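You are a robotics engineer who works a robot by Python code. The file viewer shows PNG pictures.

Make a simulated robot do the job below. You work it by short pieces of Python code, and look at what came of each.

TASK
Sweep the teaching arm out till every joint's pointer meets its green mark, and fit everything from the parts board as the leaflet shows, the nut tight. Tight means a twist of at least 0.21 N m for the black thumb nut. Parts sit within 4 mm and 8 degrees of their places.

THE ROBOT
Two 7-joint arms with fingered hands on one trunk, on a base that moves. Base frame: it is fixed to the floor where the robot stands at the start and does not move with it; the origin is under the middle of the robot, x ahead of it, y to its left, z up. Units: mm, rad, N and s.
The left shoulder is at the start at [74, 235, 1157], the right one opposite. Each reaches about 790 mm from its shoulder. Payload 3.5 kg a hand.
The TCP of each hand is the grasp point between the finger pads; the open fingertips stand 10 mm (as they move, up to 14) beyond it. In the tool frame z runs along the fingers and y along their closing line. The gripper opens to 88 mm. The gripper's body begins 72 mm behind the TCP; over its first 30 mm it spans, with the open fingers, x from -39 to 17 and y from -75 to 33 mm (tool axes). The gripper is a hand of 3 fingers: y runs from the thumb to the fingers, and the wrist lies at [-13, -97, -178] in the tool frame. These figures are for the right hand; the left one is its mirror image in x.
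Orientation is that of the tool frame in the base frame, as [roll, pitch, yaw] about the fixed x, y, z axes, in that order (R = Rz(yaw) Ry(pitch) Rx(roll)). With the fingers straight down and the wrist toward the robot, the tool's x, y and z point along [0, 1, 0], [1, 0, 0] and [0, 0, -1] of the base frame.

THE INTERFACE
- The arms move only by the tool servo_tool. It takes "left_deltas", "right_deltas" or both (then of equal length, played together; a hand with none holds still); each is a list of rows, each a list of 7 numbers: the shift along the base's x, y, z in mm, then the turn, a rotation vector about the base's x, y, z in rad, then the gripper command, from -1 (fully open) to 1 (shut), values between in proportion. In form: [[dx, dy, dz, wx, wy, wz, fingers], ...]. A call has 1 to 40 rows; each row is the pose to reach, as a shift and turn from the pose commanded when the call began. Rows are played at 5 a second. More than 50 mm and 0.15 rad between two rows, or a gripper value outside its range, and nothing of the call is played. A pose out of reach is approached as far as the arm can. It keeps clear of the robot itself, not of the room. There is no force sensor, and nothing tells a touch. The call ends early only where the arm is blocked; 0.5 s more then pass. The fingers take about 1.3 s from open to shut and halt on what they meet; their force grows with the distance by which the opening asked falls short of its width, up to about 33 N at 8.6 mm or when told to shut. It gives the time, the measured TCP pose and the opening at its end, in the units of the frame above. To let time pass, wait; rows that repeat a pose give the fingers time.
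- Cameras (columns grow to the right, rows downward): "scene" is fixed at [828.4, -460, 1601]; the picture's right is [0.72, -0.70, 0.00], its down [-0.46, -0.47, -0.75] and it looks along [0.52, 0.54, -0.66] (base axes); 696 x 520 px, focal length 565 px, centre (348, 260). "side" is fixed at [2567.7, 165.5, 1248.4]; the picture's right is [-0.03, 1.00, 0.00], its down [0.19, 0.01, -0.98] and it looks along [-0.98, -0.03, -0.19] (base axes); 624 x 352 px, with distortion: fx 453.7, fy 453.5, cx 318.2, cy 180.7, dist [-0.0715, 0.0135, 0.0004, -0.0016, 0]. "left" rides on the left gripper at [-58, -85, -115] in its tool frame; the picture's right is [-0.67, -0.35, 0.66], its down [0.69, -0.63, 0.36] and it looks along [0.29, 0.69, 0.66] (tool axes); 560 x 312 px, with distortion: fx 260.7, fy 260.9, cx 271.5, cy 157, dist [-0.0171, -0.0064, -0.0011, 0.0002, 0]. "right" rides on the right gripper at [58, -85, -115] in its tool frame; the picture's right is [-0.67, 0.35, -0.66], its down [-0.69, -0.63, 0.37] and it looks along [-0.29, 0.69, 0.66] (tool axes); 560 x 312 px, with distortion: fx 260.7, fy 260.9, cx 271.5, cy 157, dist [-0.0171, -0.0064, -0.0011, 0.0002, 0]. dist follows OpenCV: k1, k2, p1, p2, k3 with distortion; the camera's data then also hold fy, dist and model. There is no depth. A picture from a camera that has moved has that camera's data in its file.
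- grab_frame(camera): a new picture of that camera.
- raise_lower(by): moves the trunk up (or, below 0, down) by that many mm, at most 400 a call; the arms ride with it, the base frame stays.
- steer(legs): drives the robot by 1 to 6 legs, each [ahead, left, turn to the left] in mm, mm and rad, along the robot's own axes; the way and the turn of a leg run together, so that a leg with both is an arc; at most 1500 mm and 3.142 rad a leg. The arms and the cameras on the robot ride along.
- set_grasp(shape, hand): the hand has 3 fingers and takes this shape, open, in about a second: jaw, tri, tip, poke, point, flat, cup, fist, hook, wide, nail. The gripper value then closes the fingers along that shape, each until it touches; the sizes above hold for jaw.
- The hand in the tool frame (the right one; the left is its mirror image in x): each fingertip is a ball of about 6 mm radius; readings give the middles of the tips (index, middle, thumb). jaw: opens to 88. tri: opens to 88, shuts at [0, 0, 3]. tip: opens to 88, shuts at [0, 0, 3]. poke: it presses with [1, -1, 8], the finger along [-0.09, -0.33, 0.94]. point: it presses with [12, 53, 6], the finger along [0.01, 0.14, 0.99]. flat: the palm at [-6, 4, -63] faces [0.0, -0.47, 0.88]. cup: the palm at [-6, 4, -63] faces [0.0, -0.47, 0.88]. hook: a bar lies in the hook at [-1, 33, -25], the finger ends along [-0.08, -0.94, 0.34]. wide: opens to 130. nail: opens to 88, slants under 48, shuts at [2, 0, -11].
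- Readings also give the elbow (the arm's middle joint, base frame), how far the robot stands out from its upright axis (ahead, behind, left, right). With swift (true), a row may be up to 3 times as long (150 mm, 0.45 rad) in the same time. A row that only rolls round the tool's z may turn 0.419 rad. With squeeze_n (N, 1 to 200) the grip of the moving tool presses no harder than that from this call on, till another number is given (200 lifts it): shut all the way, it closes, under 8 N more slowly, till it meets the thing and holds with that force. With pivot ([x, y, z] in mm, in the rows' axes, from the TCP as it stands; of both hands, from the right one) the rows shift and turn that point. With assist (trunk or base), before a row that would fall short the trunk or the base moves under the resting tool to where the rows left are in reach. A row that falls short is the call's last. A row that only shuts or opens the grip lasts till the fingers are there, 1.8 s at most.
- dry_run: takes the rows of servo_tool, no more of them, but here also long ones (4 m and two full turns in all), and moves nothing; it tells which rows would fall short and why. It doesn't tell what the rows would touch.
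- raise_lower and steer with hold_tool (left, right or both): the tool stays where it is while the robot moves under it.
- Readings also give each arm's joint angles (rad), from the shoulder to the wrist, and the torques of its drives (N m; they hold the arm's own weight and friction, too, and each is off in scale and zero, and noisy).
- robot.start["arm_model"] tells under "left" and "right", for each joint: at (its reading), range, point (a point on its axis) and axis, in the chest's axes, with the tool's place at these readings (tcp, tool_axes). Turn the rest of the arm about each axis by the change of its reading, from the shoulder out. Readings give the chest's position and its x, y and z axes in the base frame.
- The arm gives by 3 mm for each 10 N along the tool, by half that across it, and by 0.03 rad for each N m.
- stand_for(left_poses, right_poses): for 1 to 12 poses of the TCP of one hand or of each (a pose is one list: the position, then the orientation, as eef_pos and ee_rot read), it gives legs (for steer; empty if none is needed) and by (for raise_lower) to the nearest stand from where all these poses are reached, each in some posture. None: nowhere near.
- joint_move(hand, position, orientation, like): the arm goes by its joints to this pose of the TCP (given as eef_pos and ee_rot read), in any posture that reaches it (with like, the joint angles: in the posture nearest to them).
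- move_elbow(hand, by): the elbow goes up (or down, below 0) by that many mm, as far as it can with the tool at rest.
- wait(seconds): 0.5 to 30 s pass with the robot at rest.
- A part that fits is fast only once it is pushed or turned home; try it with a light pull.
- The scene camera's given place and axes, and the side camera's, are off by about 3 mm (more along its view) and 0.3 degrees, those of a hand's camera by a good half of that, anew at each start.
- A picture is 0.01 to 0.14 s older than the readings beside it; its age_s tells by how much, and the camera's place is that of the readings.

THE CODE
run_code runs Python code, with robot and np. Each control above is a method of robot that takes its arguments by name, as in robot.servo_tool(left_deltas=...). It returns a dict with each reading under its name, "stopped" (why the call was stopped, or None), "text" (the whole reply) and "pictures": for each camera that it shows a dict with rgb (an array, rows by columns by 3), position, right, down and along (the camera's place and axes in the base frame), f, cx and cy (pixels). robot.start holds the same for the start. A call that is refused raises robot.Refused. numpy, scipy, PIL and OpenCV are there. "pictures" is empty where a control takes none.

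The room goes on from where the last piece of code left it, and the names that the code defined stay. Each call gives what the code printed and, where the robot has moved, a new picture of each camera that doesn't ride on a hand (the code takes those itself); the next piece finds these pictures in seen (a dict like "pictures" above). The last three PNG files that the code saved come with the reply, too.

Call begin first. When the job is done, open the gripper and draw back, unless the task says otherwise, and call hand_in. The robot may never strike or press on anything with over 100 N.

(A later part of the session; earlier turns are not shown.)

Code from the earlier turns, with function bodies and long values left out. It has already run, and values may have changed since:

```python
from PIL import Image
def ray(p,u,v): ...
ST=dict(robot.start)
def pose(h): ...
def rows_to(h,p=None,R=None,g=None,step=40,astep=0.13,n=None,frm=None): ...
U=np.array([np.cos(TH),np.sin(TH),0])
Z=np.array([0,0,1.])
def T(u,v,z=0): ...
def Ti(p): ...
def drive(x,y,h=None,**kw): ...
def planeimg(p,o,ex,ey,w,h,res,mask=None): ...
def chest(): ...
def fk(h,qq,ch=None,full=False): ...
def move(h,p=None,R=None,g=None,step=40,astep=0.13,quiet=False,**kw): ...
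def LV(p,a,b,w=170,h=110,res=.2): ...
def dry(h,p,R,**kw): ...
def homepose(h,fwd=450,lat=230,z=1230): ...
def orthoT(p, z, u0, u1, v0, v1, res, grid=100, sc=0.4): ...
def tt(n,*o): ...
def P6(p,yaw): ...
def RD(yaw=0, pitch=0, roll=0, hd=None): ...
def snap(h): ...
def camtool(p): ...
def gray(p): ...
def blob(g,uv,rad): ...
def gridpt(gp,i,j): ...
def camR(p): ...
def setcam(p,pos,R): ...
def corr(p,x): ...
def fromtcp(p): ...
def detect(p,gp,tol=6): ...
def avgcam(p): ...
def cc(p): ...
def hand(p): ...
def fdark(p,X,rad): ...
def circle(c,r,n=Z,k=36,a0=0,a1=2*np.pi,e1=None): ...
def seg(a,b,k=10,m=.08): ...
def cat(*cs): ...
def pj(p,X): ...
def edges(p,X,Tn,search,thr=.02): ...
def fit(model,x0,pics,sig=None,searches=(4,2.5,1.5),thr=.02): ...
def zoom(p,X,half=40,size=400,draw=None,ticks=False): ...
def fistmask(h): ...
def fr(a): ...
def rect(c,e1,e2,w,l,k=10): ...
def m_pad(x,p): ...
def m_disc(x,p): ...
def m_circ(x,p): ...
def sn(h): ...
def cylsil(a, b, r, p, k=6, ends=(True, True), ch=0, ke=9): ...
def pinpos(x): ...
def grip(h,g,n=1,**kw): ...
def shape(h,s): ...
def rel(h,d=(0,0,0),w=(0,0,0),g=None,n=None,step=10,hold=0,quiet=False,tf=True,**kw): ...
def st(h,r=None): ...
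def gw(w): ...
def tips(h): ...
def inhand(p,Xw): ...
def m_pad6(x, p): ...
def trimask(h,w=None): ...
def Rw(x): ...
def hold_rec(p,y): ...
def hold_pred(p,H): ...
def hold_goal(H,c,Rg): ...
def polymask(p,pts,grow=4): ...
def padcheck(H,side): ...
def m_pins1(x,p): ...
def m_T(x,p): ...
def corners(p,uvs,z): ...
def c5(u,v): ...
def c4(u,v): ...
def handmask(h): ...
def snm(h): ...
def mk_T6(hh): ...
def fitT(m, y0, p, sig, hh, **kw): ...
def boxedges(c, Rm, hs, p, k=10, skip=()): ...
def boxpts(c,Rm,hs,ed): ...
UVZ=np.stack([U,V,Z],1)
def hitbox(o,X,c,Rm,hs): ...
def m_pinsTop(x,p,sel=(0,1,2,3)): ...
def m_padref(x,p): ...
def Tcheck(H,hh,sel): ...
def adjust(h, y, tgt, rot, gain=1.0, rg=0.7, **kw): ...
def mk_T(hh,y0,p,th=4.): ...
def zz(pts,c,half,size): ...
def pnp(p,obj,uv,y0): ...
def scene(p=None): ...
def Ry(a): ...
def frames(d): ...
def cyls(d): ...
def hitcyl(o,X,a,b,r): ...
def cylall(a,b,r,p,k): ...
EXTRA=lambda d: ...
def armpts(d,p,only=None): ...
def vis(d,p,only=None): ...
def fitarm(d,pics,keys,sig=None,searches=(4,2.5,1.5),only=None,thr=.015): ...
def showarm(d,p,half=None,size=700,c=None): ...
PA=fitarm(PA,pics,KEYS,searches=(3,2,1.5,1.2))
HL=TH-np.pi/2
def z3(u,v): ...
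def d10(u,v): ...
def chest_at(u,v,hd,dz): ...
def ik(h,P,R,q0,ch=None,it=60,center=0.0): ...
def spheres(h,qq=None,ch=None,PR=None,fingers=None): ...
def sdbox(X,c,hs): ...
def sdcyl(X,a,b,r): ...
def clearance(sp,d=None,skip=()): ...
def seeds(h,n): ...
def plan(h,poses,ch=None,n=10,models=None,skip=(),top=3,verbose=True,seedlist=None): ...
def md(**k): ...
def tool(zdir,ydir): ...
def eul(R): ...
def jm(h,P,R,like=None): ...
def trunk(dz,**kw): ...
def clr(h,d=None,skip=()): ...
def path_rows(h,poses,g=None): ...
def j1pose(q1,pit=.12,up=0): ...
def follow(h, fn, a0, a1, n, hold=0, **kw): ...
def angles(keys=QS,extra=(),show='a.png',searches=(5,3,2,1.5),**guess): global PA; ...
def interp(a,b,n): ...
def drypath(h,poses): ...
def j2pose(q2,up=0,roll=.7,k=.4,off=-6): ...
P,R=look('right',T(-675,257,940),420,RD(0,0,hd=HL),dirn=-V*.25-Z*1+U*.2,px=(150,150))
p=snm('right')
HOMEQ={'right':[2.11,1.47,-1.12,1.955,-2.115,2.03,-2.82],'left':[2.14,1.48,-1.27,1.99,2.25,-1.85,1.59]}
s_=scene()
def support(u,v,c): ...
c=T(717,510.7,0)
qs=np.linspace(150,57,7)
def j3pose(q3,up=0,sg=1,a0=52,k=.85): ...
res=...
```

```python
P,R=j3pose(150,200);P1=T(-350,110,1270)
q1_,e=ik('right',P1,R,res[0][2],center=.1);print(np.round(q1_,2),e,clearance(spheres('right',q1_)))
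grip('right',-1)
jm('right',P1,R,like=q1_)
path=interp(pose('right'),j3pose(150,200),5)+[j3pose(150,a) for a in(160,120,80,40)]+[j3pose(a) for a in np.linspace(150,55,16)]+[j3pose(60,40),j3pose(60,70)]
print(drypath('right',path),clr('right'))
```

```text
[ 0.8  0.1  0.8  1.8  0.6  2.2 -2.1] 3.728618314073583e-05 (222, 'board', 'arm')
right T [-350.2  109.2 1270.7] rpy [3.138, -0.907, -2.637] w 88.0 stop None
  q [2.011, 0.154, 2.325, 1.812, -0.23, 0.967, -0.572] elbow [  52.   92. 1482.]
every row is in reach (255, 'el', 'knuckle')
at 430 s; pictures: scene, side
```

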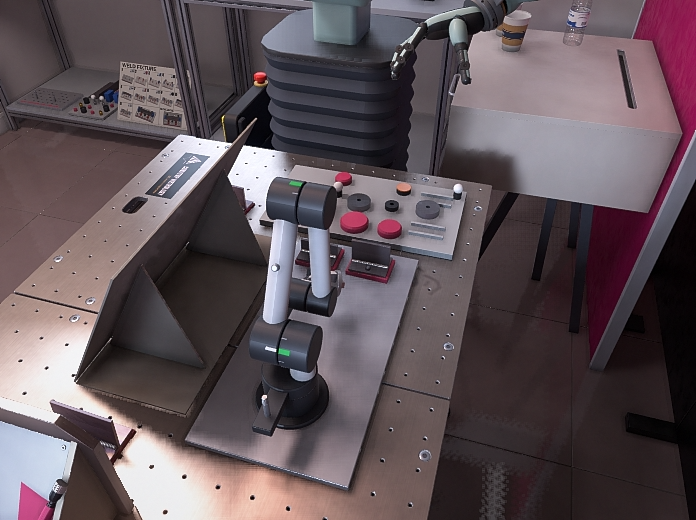

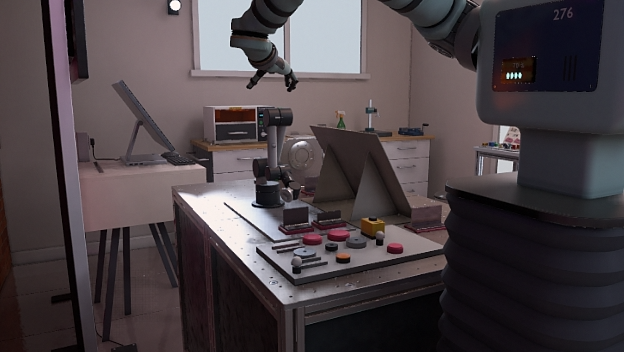

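```python
move('right',*j3pose(150,200));move('right',*j3pose(150,70),step=25);print(clr('right'),ST['right_joint angles'])
p=snm('right');angles(extra=[p],searches=(3,2,1.5))
```

```text
t=431.7 stopped=None | right [1345.2, 79.7, 1145.8] [3.138, -0.907, -2.637] w=88.0
t=434.0 stopped=None | right [1255.5, 31.0, 1065.8] [-3.135, -0.903, -2.639] w=88.0
(68, 'm2', 'knuckle') [1.353, 0.564, 2.461, 1.443, 0.005, 0.499, -0.368]
{'q1': 0.3, 'q2': 29.9, 'q3': 149.8, 'q4': -59.3, 'q5': 88.4, 'q6': -59.3} n=650 med=0.41
at 434 s; pictures: scene, side, a.png
```

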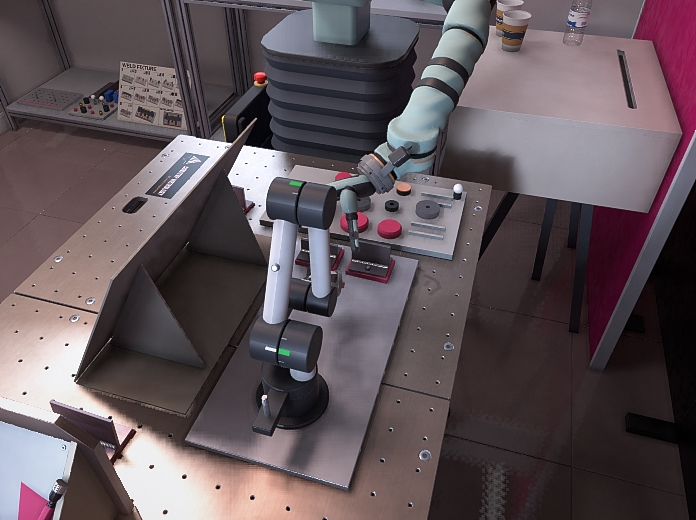

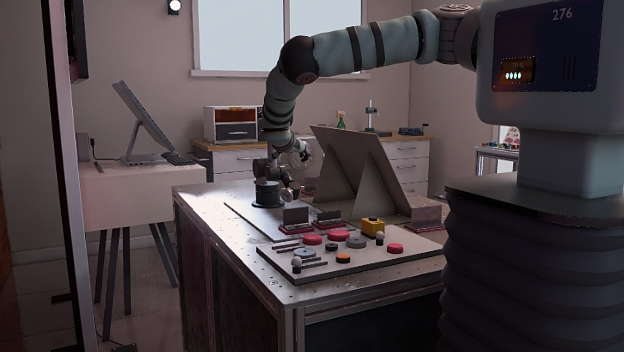

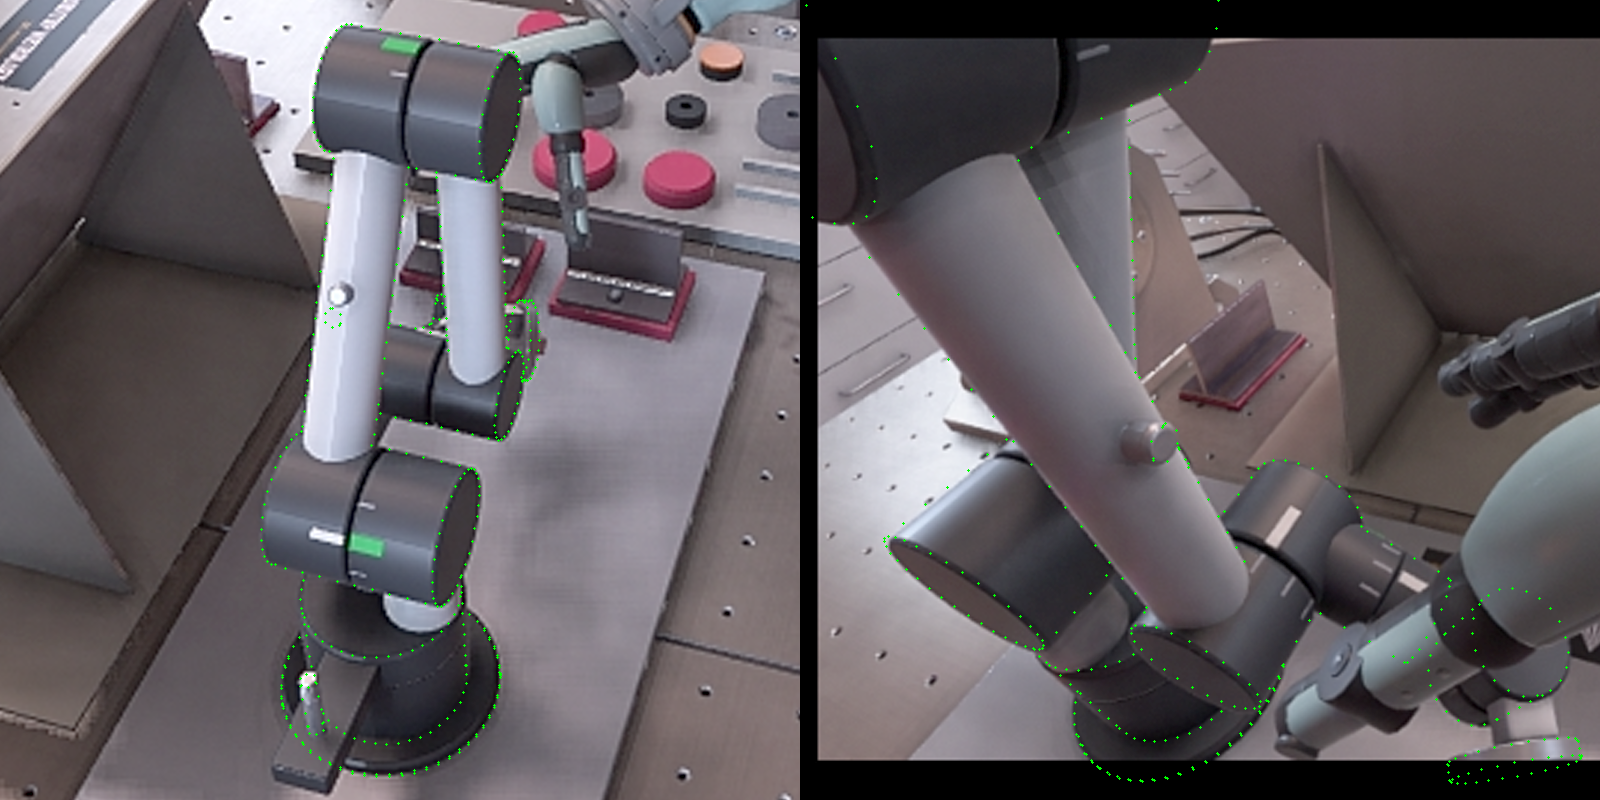

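```python
PA.update(q1=.4,q2=30,q3=150,q4=-60,q5=90,q6=-60)
move('right',*j3pose(150,-1),step=10);print(clr('right'))
grip('right',1,squeeze_n=28);st('right');print(ST['right_fingertips'],ST['right_joint torques'])
PB_=dict(PA)
def j3pose(q3,up=-1,sg=1,a0=52,k=.85):
    f=frames({**PB_,'q3':q3});Y=f['Y'];a=np.radians(a0+(q3-150)*k);dirn=f['R1']@np.array([np.sin(a),0,np.cos(a)])
    R=tool(-dirn,sg*Y);c=f['W']+Y*.3+dirn*(12+up);return c-R[:,2]*3,R
follow('right',j3pose,150,144,8);angles(['q1','q2','q3'],q3=147,show=None)
follow('right',j3pose,144,138,8);p=snm('right');angles(['q1','q2','q3'],extra=[p],q3=141);print(ST['right_fingertips'])
```

```text
t=435.9 stopped=None | right [1205.2, 3.7, 1022.2] [-3.141, -0.911, -2.641] w=88.0
(22, 't2', 'knuckle')
right T [-570.5  222.  1020.9] rpy [-3.138, -0.911, -2.643] w 68.9 stop None
[[6.7, 40.3, 4.8], [-6.4, 38.3, 4.1], [0.2, -42.2, 1.7]] [9.81, 8.39, -5.43, 0.98, -0.22, -0.08, 0.02]
at 144.0 dev(T) [-6.5  1.7 -2.3] rot [0.004, 0.003, 0.003] w 63.6 tq [10.1, 5.43, -2.68, 3.11, 0.07, 1.97, -0.06] None clr (117, 'coupT', 'wrist')
{'q1': -0.2, 'q2': 29.6, 'q3': 146.9, 'q4': -60, 'q5': 90, 'q6': -60} n=439 med=0.39
at 138.0 dev(T) [-4.   0.5 -1.8] rot [0.0, 0.005, 0.003] w 63.7 tq [10.53, 5.11, -2.44, 3.31, -0.03, 1.54, -0.22] None clr (120, 'gus2', 'knuckle')
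{'q1': 0.4, 'q2': 30.0, 'q3': 140.2, 'q4': -60, 'q5': 90, 'q6': -60} n=667 med=0.55
[[8.3, 36.8, 3.2], [-5.1, 36.5, 2.8], [1.3, -39.3, 2.8]]
at 441 s; pictures: scene, side, a.png
```

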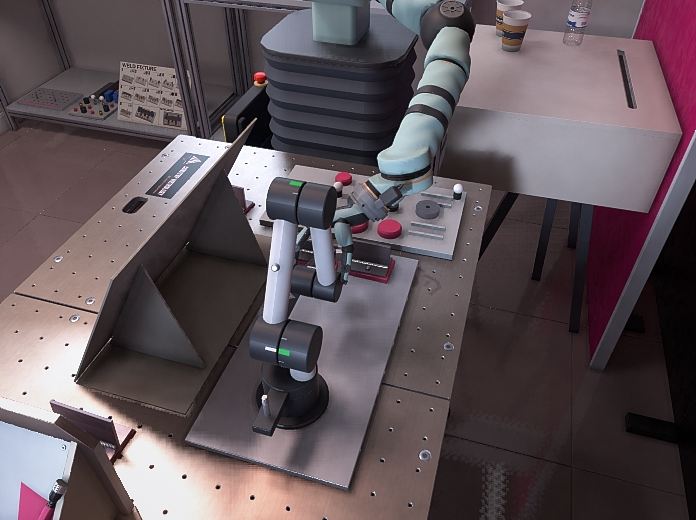

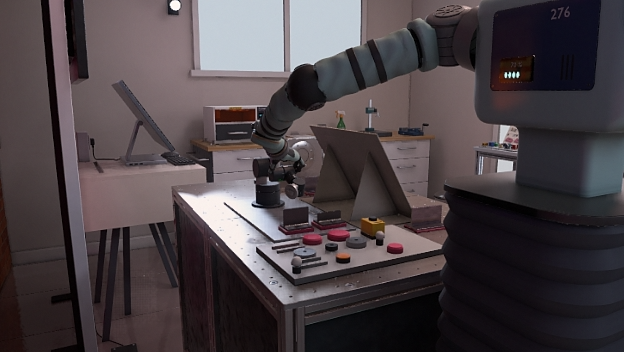

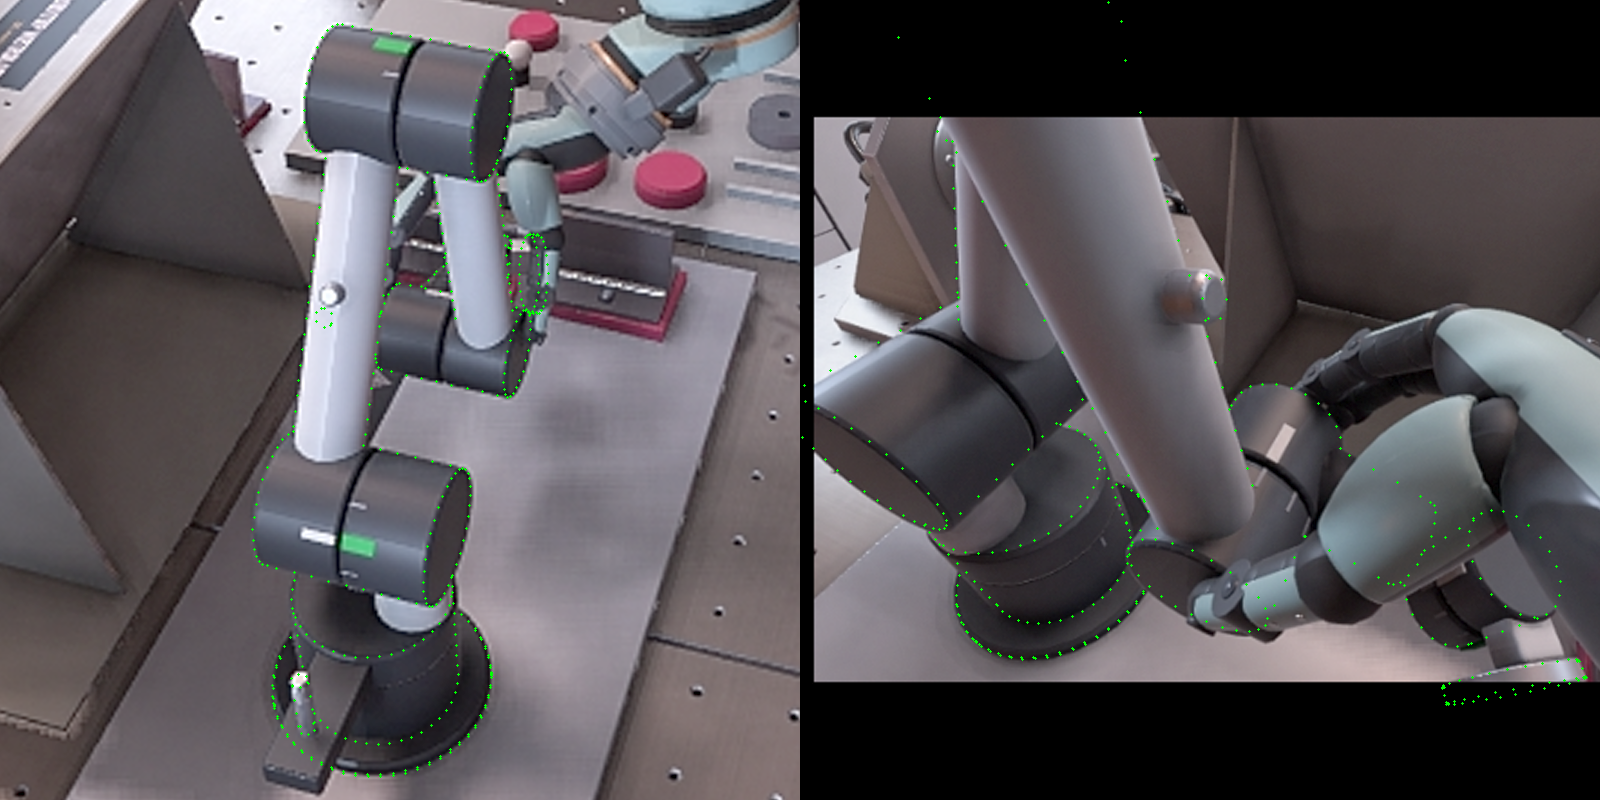

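```python
a=138
for b in(126,114,102,90,82,72,60):
    r=follow('right',j3pose,a,b,12);a=b
    p=snm('right');angles(['q1','q2','q3'],extra=[p],q3=b+2.5,show='a.png' if b==60 else None)
    slip=(frames(PA)['W']-p['P'])@p['R'];print('   W in tool',slip)
    if r['stopped'] or abs(PA['q3']-b)>6 or abs(PA['q2']-30)>3 or slip[2]>20: break
```

```text
at 126.0 dev(T) [-4.1  0.2 -3.6] rot [0.004, 0.004, 0.004] w 64.0 tq [10.85, 5.12, -2.71, 3.5, -0.31, 1.8, -0.33] None clr (124, 'gus2', 'knuckle')
{'q1': 0.2, 'q2': 30.0, 'q3': 128.4, 'q4': -60, 'q5': 90, 'q6': -60} n=680 med=0.45
   W in tool [ 1.6 -1.  15.3]
at 114.0 dev(T) [-6.4  0.8 -4.1] rot [0.002, 0.011, -0.001] w 64.0 tq [12.62, 4.46, -4.56, 3.47, -0.66, 1.95, -0.33] None clr (124, 'gus2b', 'knuckle')
{'q1': 0.3, 'q2': 30.0, 'q3': 117.2, 'q4': -60, 'q5': 90, 'q6': -60} n=645 med=0.44
   W in tool [ 1.1 -0.7 15.9]
at 102.0 dev(T) [-4.8 -0.3 -5.1] rot [0.004, 0.003, -0.002] w 62.4 tq [11.54, 2.57, -5.35, 2.63, -0.78, 1.36, -0.36] None clr (127, 'gus2b', 'knuckle')
{'q1': 0.3, 'q2': 30.2, 'q3': 104.7, 'q4': -60, 'q5': 90, 'q6': -60} n=616 med=0.44
   W in tool [ 0.7 -0.7 16. ]
at 90.0 dev(T) [-4.1  0.9 -3.8] rot [0.005, 0.007, -0.004] w 62.2 tq [11.95, 3.1, -6.32, 1.39, -0.87, 1.0, -0.25] None clr (129, 'leaflet', 'knuckle')
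{'q1': 0.4, 'q2': 30.1, 'q3': 92.1, 'q4': -60, 'q5': 90, 'q6': -60} n=559 med=0.48
   W in tool [-0.8 -1.4 15.8]
at 82.0 dev(T) [-2.9 -0.4 -6.8] rot [0.007, -0.001, 0.005] w 61.8 tq [13.69, 1.99, -7.96, -0.34, -1.04, 1.03, -0.01] None clr (134, 'leaflet', 'knuckle')
{'q1': 0.3, 'q2': 29.9, 'q3': 85.3, 'q4': -60, 'q5': 90, 'q6': -60} n=541 med=0.44
   W in tool [ 1.1 -0.6 16.8]
at 72.0 dev(T) [-2.6 -0.2 -5.5] rot [0.004, 0.002, -0.003] w 61.9 tq [12.48, 0.91, -7.26, -1.33, -1.04, 0.87, -0.26] None clr (144, 'leaflet', 'knuckle')
{'q1': 0.3, 'q2': 29.8, 'q3': 75.1, 'q4': -60, 'q5': 90, 'q6': -60} n=567 med=0.40
   W in tool [ 0.6 -0.9 16. ]
at 60.0 dev(T) [-3.2  0.9 -2.8] rot [0.004, 0.006, -0.005] w 61.9 tq [11.13, 2.63, -6.71, -1.6, -0.97, 0.19, -0.22] None clr (159, 'leaflet', 'knuckle')
{'q1': 0.4, 'q2': 29.9, 'q3': 61.9, 'q4': -60, 'q5': 90, 'q6': -60} n=561 med=0.47
   W in tool [-0.8 -0.8 17. ]
at 461 s; pictures: scene, side, a.png
```

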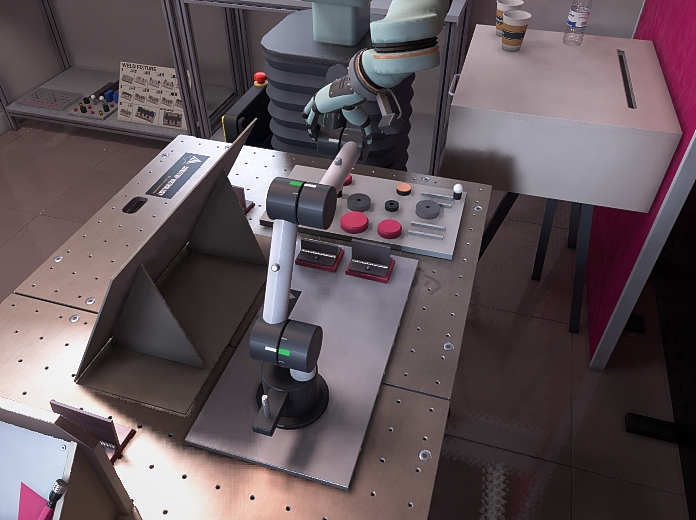

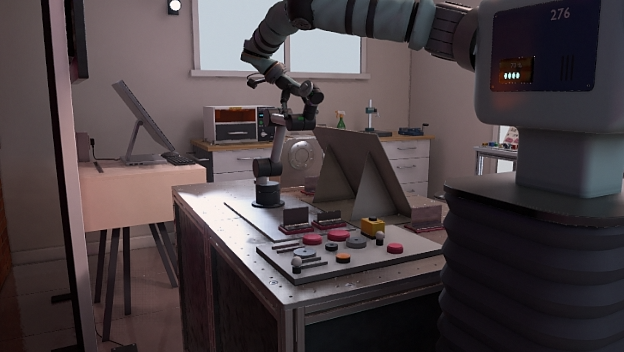

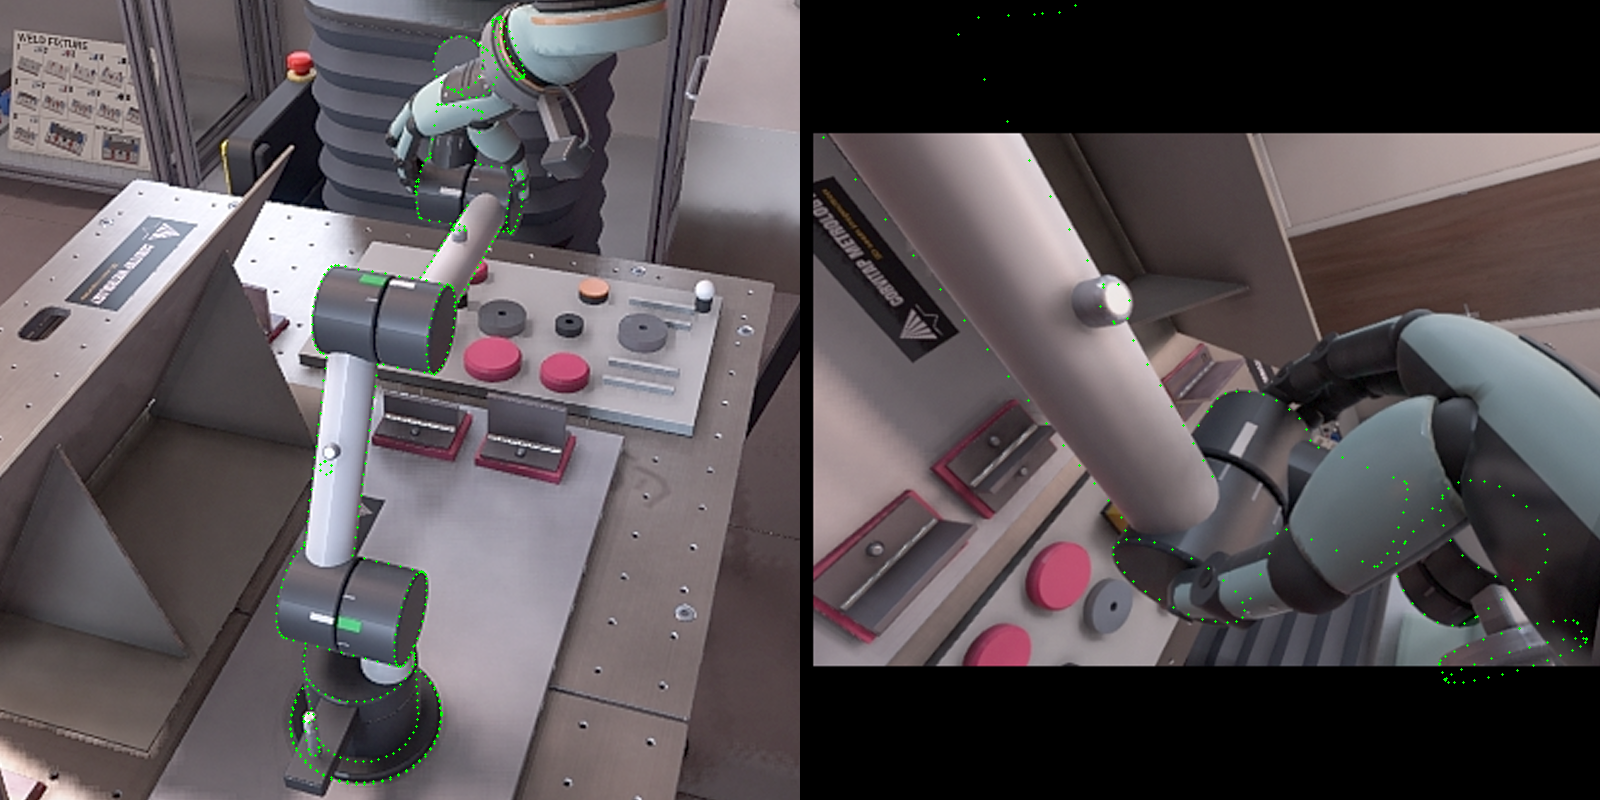

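```python
follow('right',j3pose,60,57.3,4);p=snm('right');angles(['q1','q2','q3'],extra=[p],q3=60,show=None)
follow('right',j3pose,57.3,59,2)
grip('right',-1,2)
P,R=pose('right');move('right',P-R[:,2]*75,R,step=12);print(clr('right'))
p=snm('right');angles(extra=[p],searches=(3,2,1.5))
```

```text
at 57.3 dev(T) [-1.5  0.2 -4.6] rot [0.005, 0.003, -0.003] w 61.9 tq [11.36, 2.21, -6.73, -2.16, -1.15, 0.03, -0.19] None clr (162, 'leaflet', 'knuckle')
{'q1': 0.3, 'q2': 29.8, 'q3': 59.4, 'q4': -60, 'q5': 90, 'q6': -60} n=567 med=0.48
at 59.0 dev(T) [-1.2 -0.1 -1. ] rot [0.009, 0.003, -0.007] w 62.0 tq [10.57, 1.15, -4.32, -0.29, -0.14, 0.37, -0.2] None clr (162, 'leaflet', 'knuckle')
t=466.2 stopped=None | right [1311.0, 61.6, 1265.0] [3.136, 0.44, -2.644] w=86.8
(76, 'j6', 'knuckle')
{'q1': 0.5, 'q2': 29.9, 'q3': 59.8, 'q4': -59.5, 'q5': 89.8, 'q6': -60.9} n=627 med=0.47
at 466 s; pictures: scene, side, a.png
```

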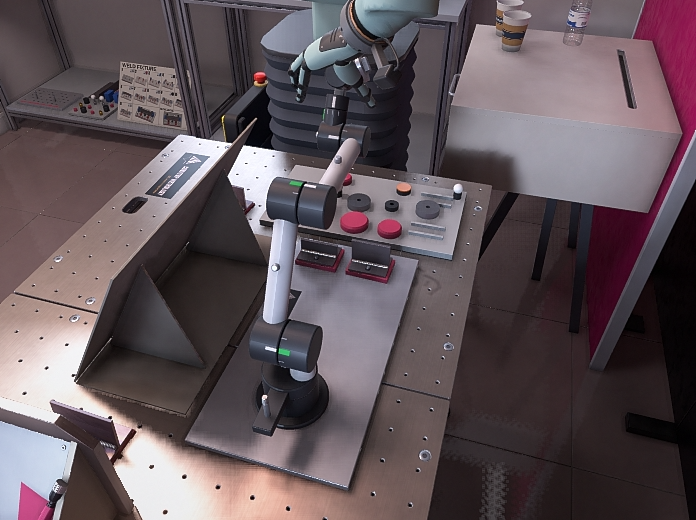

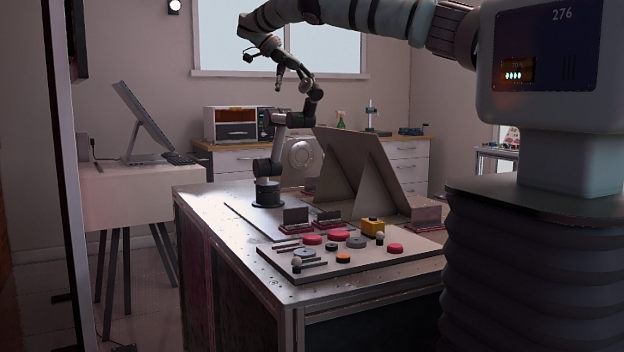

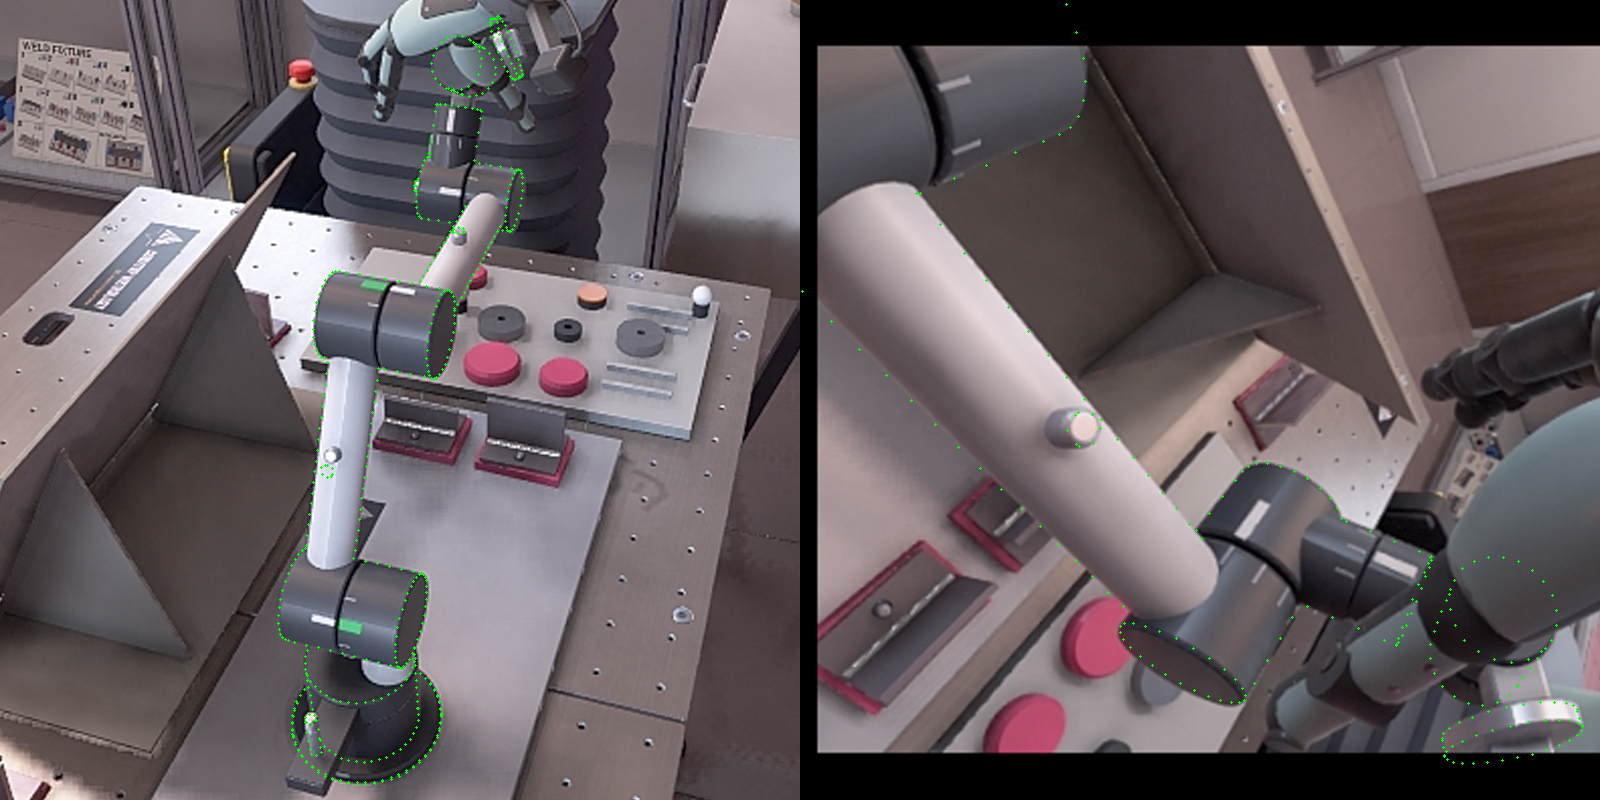

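```python
PA.update(q1=.4,q2=30,q3=60,q4=-60,q5=90,q6=-60);PB_=dict(PA)
def j4pose(q4,up=0,sg=1):
    f=frames({**PB_,'q4':q4});R4=f['R4'];R=tool(-R4[:,2],sg*R4[:,0]);return f['J6']-R[:,2]*(3+up),R
def j6pose(q6,up=0,sg=1):
    f=frames({**PB_,'q4':60,'q6':q6});y5=f['R5'][:,1];off=-8 if sg==1 else -25
    x6=(f['R5']@Ry(q6-off))[:,0];R=tool(-y5,sg*x6);return f['J6']+y5*11-R[:,2]*(3+up),R
def j5pose(q5,up=0,gam=0):
    f=frames({**PB_,'q4':60,'q6':30,'q5':q5});R5=f['R5'];g=np.radians(gam)
    R=tool(R5[:,0]*np.cos(g)-R5[:,2]*np.sin(g),-R5[:,1]);return f['J6']-R[:,2]*(3+up),R
def angs(v,w): return np.degrees(np.arccos(v@w))
f=frames({**PB_,'q4':60});print('thumb-housing',angs(-j6pose(-60)[1][:,1],-f['R4'][:,2]),'fingers-housing end',angs(j6pose(30)[1][:,1],-f['R4'][:,2]),'alt',angs(j6pose(-60,sg=-1)[1][:,1],-f['R4'][:,2]))
for u,dz in((330,200),(430,200),(430,80)):
    ch=chest_at(u,400,HL,dz);print('--',u,dz)
    qs=np.linspace(-60,66,8);plan('right',[j4pose(-60,60)]+[j4pose(a) for a in qs]+[j4pose(60,45)],ch,n=10,models=[PA]+[md(q4=a) for a in qs]+[md(q4=60)],top=2)
    for sg in(1,-1):
        qs=np.linspace(-60,36,6);print(' j6',sg);plan('right',[j6pose(-60,50,sg)]+[j6pose(a,0,sg) for a in qs],ch,n=8,models=[md(q4=60)]+[md(q4=60,q6=a) for a in qs],top=1)
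    qs=np.linspace(90,-6,6);print(' j5');plan('right',[j5pose(90,50)]+[j5pose(a) for a in qs],ch,n=8,models=[md(q4=60,q6=30)]+[md(q4=60,q6=30,q5=a) for a in qs],top=1)
```

```text
thumb-housing 37.999999999999986 fingers-housing end 51.999999999999986 alt 54.99999999999999
-- 330 200
  margin 0.13 (15, 'fl', 'knuckle') [1.93, 0.95, 1.57, 1.52, 0.35, 2.26, -1.38] -> [0.75, 0.02, 2.17, 1.44, 2.53, -0.95, 0.57] elbowT [ -75.  103. 1470.]
 j6 1
  margin 0.29 (29, 'j6', 'knuckle') [1.48, 0.28, 1.98, 2.13, 1.45, 1.15, -1.34] -> [0.81, -0.11, 1.76, 2.0, 1.45, 0.47, -1.67] elbowT [  63.   37. 1284.]
 j6 -1
  margin 0.16 (30, 'j6', 'knuckle') [-0.64, 0.21, 0.81, 2.35, -0.04, -0.74, 0.32] -> [-0.86, 0.91, 0.91, 2.04, 1.36, -1.42, -1.05] elbowT [  22.  559. 1130.]
 j5
  margin 0.35 (21, 'j6', 'knuckle') [0.5, 0.64, 0.73, 1.07, -0.2, -2.38, 0.35] -> [-0.75, 0.46, 0.91, 2.06, 0.88, -0.6, -0.77] elbowT [ -93.  217. 1138.]
-- 430 200
  margin 0.22 (15, 'fl', 'knuckle') [1.9, 1.32, 1.69, 0.85, 0.35, 2.32, -1.1] -> [0.65, 0.35, 2.18, 1.02, 2.51, -0.99, 0.48] elbowT [ -51.  186. 1466.]
  margin 0.13 (15, 'fl', 'knuckle') [-0.94, 1.68, 1.31, 0.79, 2.73, -2.66, -1.32] -> [-0.15, 0.65, 0.31, 1.01, -1.05, -1.46, -0.37] elbowT [-103.  374. 1423.]
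 j6 1
  margin 0.60 (30, 'j6', 'knuckle') [1.36, 0.56, 1.96, 1.74, 1.36, 1.18, -1.24] -> [0.69, 0.2, 1.69, 1.65, 1.44, 0.54, -1.64] elbowT [  74.   62. 1280.]
 j6 -1
  margin 0.45 (30, 'j6', 'knuckle') [0.8, 0.35, 2.11, 2.01, 1.04, -1.53, -1.57] -> [0.16, 0.65, 1.41, 1.62, 1.05, -2.17, -1.72] elbowT [  89.  161. 1123.]
 j5
  none
-- 430 80
  none
 j6 1
  margin 0.65 (30, 'j6', 'knuckle') [1.59, 0.66, 1.73, 1.75, 1.09, 1.31, -1.34] -> [0.95, 0.34, 1.71, 1.86, 1.82, 0.53, -2.35] elbowT [  67.   54. 1241.]
 j6 -1
  margin 0.36 (30, 'j6', 'knuckle') [1.45, 0.82, 2.09, 2.13, 0.68, -1.99, -1.78] -> [0.92, 0.89, 1.65, 1.63, 0.43, -2.5, -2.15] elbowT [  17.   85. 1211.]
 j5
  margin 0.40 (21, 'j6', 'knuckle') [1.01, 0.96, 1.29, 0.5, 0.77, 1.79, 2.01] -> [0.86, 0.85, 1.98, 1.75, 2.46, 2.27, -0.08] elbowT [ -38.  149. 1159.]
at 466 s; pictures: none, as the robot has not moved
```

```python
rel('right',(0,-40,110),step=30)
r=drive(*T(400,400)[:2])
qs=np.linspace(-60,66,18);path=[j4pose(-60,110),j4pose(-60,60),j4pose(-60,30)]+[j4pose(a) for a in qs]+[j4pose(60,25),j4pose(60,50)]
t=drypath('right',interp(pose('right'),path[0],14)+path[1:]);print(t)
res=plan('right',path,None,n=12,models=[PA]*3+[md(q4=a) for a in qs]+[md(q4=60)]*2,top=3)
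```

```text
right T [-449.3  204.2 1314.2] rpy [3.14, 0.434, -2.635] w 86.8 stop None
!! right hand out of reach, approached as far as the arm can: row 2 (row 2: joint 6 at its end (1 is at the shoulder); short by 5.0 mm and 0.0 rad)
base [1971.5, 627.5, -1.082] T [400.2 404.9   0. ] None t 469.2
right hand would fall short: row 34, 35 (row 34: joint 5 at its end (1 is at the shoulder); short by 10.0 mm and 5.149 rad; another posture of the arm reaches the last pose; with assist the robot looks for a place from which the rows are in reach)
  margin 0.27 (14, 'board', 'wrist') [1.96, 1.03, 1.69, 1.14, 0.26, 2.21, -1.02] -> [0.62, 0.29, 2.23, 0.97, 2.51, -1.14, 0.42] elbowT [ -24.  186. 1523.]
  margin 0.23 (14, 'board', 'wrist') [1.76, 1.02, 1.57, 1.14, -0.91, -2.48, -2.48] -> [-0.06, 0.4, 0.63, 0.96, -1.62, -1.26, -0.44] elbowT [ -33.  173. 1485.]
at 469 s; pictures: scene, side
```

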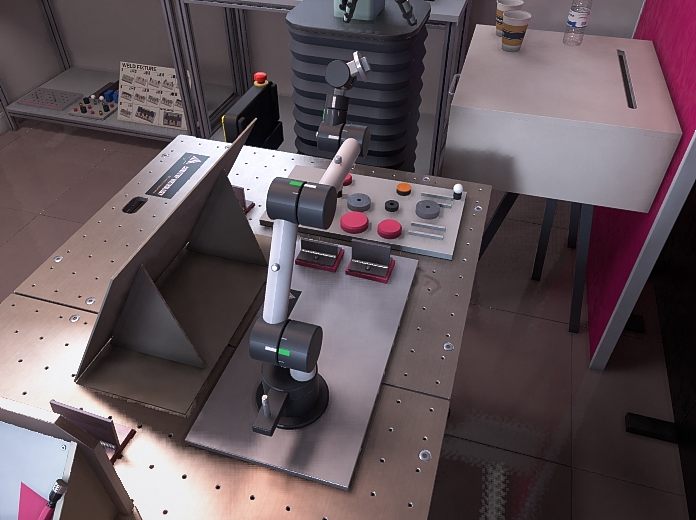

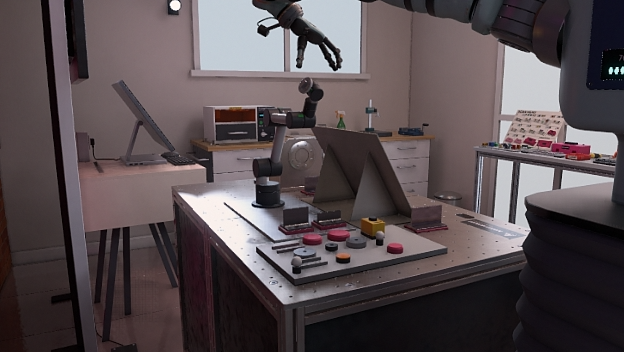

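```python
def j4pose(q4,up=0,side=0,off=-12):
    f=frames({**PB_,'q4':q4});R4=f['R4']@Ry(off);R=tool(-R4[:,2],R4[:,0]);return f['J6']-R[:,2]*(3+up)+f['Y']*side,R
move('right',*j4pose(-60,100),g=gw(62));print(ST['right_joint angles'],clr('right'))
qs=np.linspace(-60,66,18);path=[j4pose(-60,60),j4pose(-60,30)]+[j4pose(a) for a in qs]+[j4pose(60,10,20),j4pose(60,15,45)]
print(drypath('right',path))
res=plan('right',path,None,models=[PA]*2+[md(q4=a) for a in qs]+[md(q4=60)]*2,seedlist=[np.array(ST['right_joint angles'])])
move('right',*j4pose(-60,45),step=20)
p=snm('right');angles(extra=[p],searches=(3,2,1.5))
```

```text
t=470.2 stopped=None | right [1460.0, 130.6, 1318.0] [3.14, 0.377, -2.756] w=60.6
!! right hand out of reach, approached as far as the arm can: row 2 (row 2: joint 3, 6 at its end (1 is at the shoulder); short by 7.0 mm and 0.105 rad)
[1.89, 1.307, 2.527, 0.545, -1.346, 2.88, -2.684] (76, 'fl', 'knuckle')
right hand would fall short: row 1 (row 1: joint 3, 6 at its end (1 is at the shoulder); short by 66.0 mm and 1.536 rad; another posture of the arm reaches the last pose; with assist the robot looks for a place from which the rows are in reach)
  margin 0.17 (13, 'fl', 'knuckle') [1.86, 1.44, 2.15, 0.47, -0.24, 2.58, -0.95] -> [0.56, 0.11, 1.98, 1.45, 2.23, -0.48, 0.61] elbowT [-104.  273. 1479.]
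t=471.1 stopped=None | right [1459.4, 131.8, 1316.2] [-3.139, 0.351, -2.808] w=61.4
!! right hand out of reach, approached as far as the arm can: row 1 (row 1: joint 3, 6 at its end (1 is at the shoulder); short by 4.0 mm and 0.052 rad)
{'q1': 0.5, 'q2': 30.3, 'q3': 59.4, 'q4': -60.3, 'q5': 91.7, 'q6': -60.0} n=600 med=0.41
at 471 s; pictures: scene, side, a.png
```

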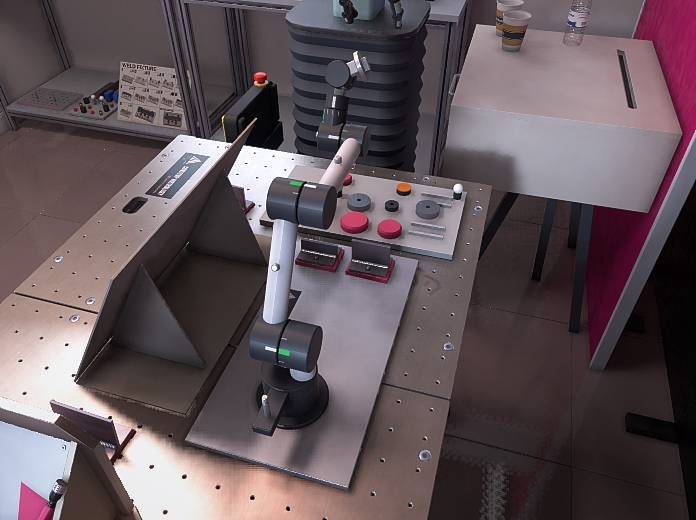

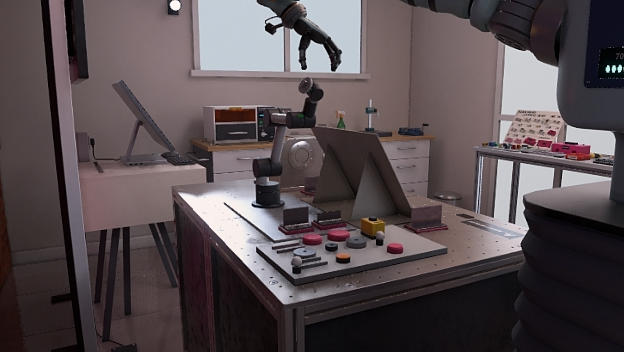

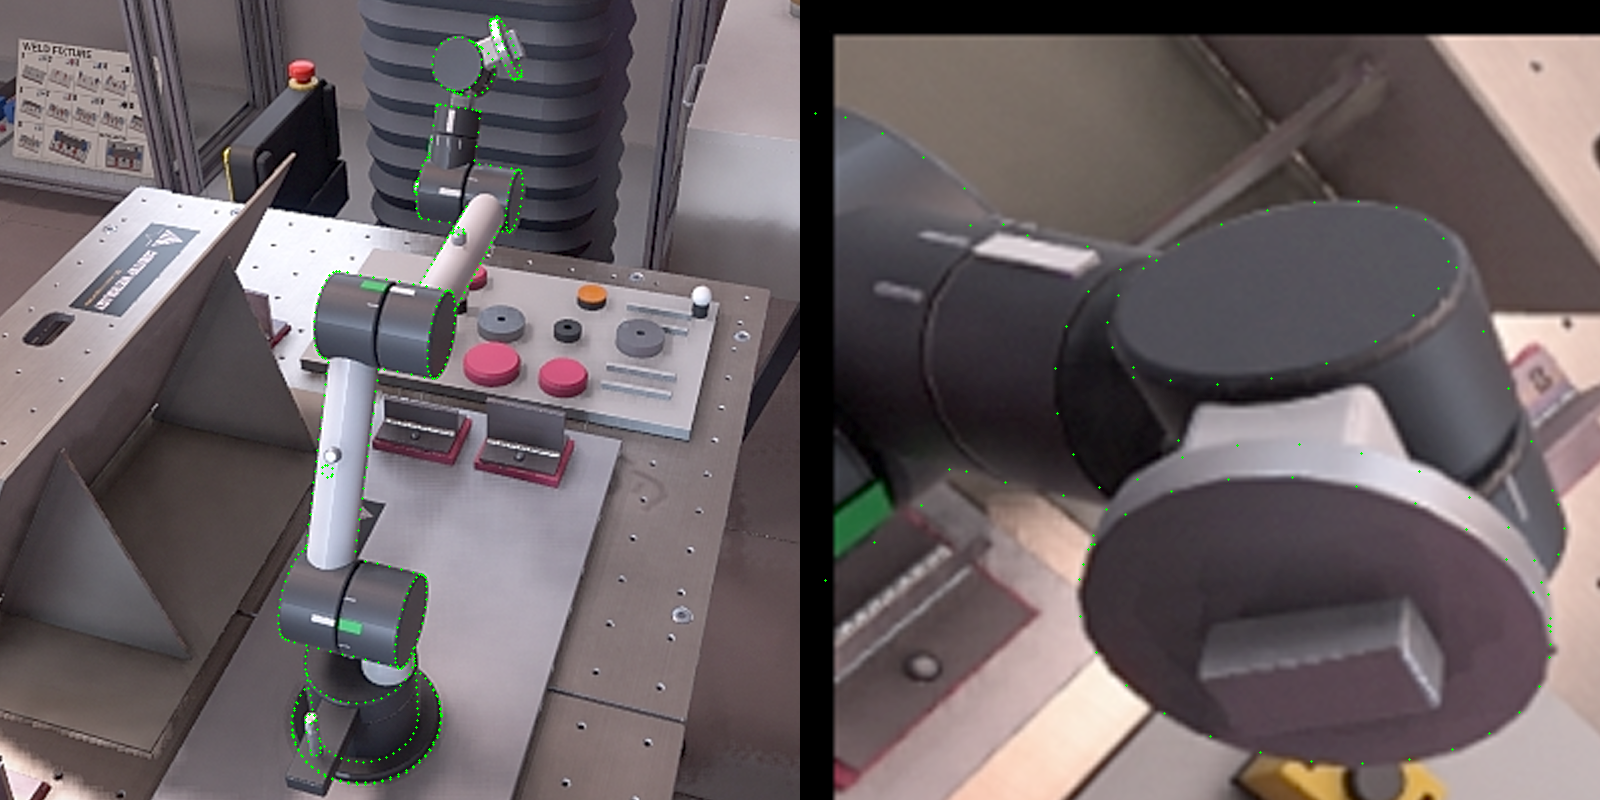

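```python
class Short(Exception): pass
def chk(r):
    bad=[ln for ln in r['text'].split('\n') if 'out of reach' in ln or 'blocked' in ln]
    if bad or r['stopped']: raise Short(str(r['stopped'])+' '+' '.join(bad))
    return r
_move2=move;_rel=rel;_follow=follow
def move(h,p=None,R=None,g=None,step=40,astep=.13,**kw):
    t=robot.dry_run(**{h+'_deltas':rows_to(h,p,R,g,step,astep)})['text'].split('\n')[0]
    if 'every' not in t: raise Short('not moved: '+t)
    return chk(_move2(h,p,R,g,step,astep,**kw))
def rel(*a,**k): return chk(_rel(*a,**k))
def follow(*a,**k): return chk(_follow(*a,**k))
print(Ti(p['position']))
r=drive(*T(600,400)[:2])
P,R=j4pose(-60,100);sh=U*(Ti(ST['robot x, y, heading'][:2])[0]-350)
ch=chest_at(350,400,HL,200)
res=plan('right',[(P,R)]+path,ch,n=15,models=[PA]*3+[md(q4=a) for a in qs]+[md(q4=60)]*2)
jm('right',P+sh,R,like=res[0][2])
print(drypath('right',[(a+sh,b) for a,b in path]))
```

```text
[-389.6  145.5 1405.7]
base [2147.9, 716.9, -1.076] T [597.9 399.6   0. ] None t 473.3
  margin 0.18 (12, 'fl', 'knuckle') [2.35, 1.19, 1.67, 1.06, -0.16, 2.41, -1.14] -> [0.57, -0.07, 1.92, 1.72, 2.18, -0.34, 0.79] elbowT [ -88.  187. 1540.]
right T [ -89.3  239.2 1357. ] rpy [-2.827, -0.004, 2.07] w 61.4 stop None
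  q [2.124, 1.129, 1.824, 1.037, -0.096, 2.375, -1.023] elbow [ 161.  216. 1547.]
every row is in reach
at 475 s; pictures: scene, side
```

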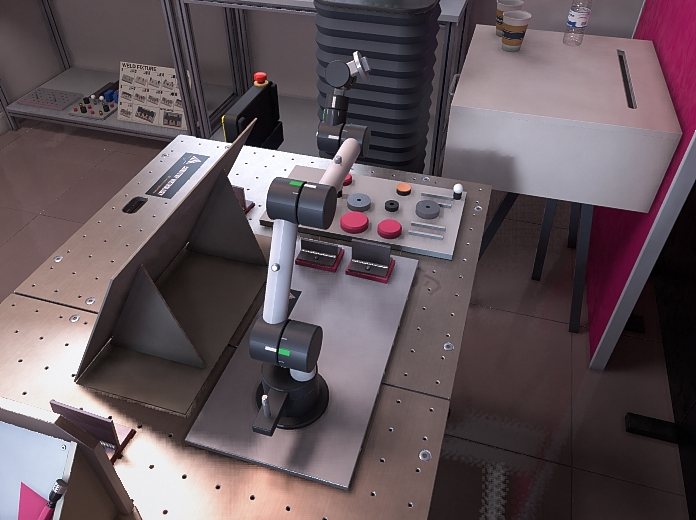

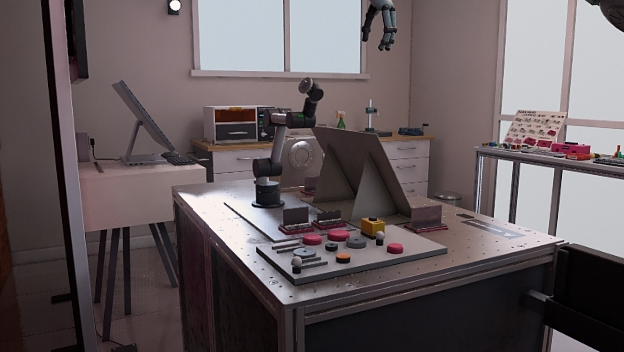

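```python
r=drive(*T(350,400)[:2])
move('right',*j4pose(-60,60),step=20);move('right',*j4pose(-60,35),step=12)
p=snm('right');angles(extra=[p],searches=(3,2,1.5));print(Ti(frames(PA)['J6']),Ti(frames(PB_)['J6']))
```

```text
base [1931.8, 604.2, -1.077] T [354.2 403.3   0. ] None t 477.6
t=478.5 stopped=None | right [1395.9, 128.4, 1321.8] [-2.829, 0.001, 2.075] w=61.4
t=479.6 stopped=None | right [1386.0, 121.5, 1294.0] [-2.824, -0.001, 2.078] w=61.4
{'q1': 0.3, 'q2': 29.9, 'q3': 59.9, 'q4': -59.4, 'q5': 89.2, 'q6': -60.2} n=607 med=0.38
[-367.   238.  1259.3] [-367.4  238.7 1259.1]
at 480 s; pictures: scene, side, a.png
```

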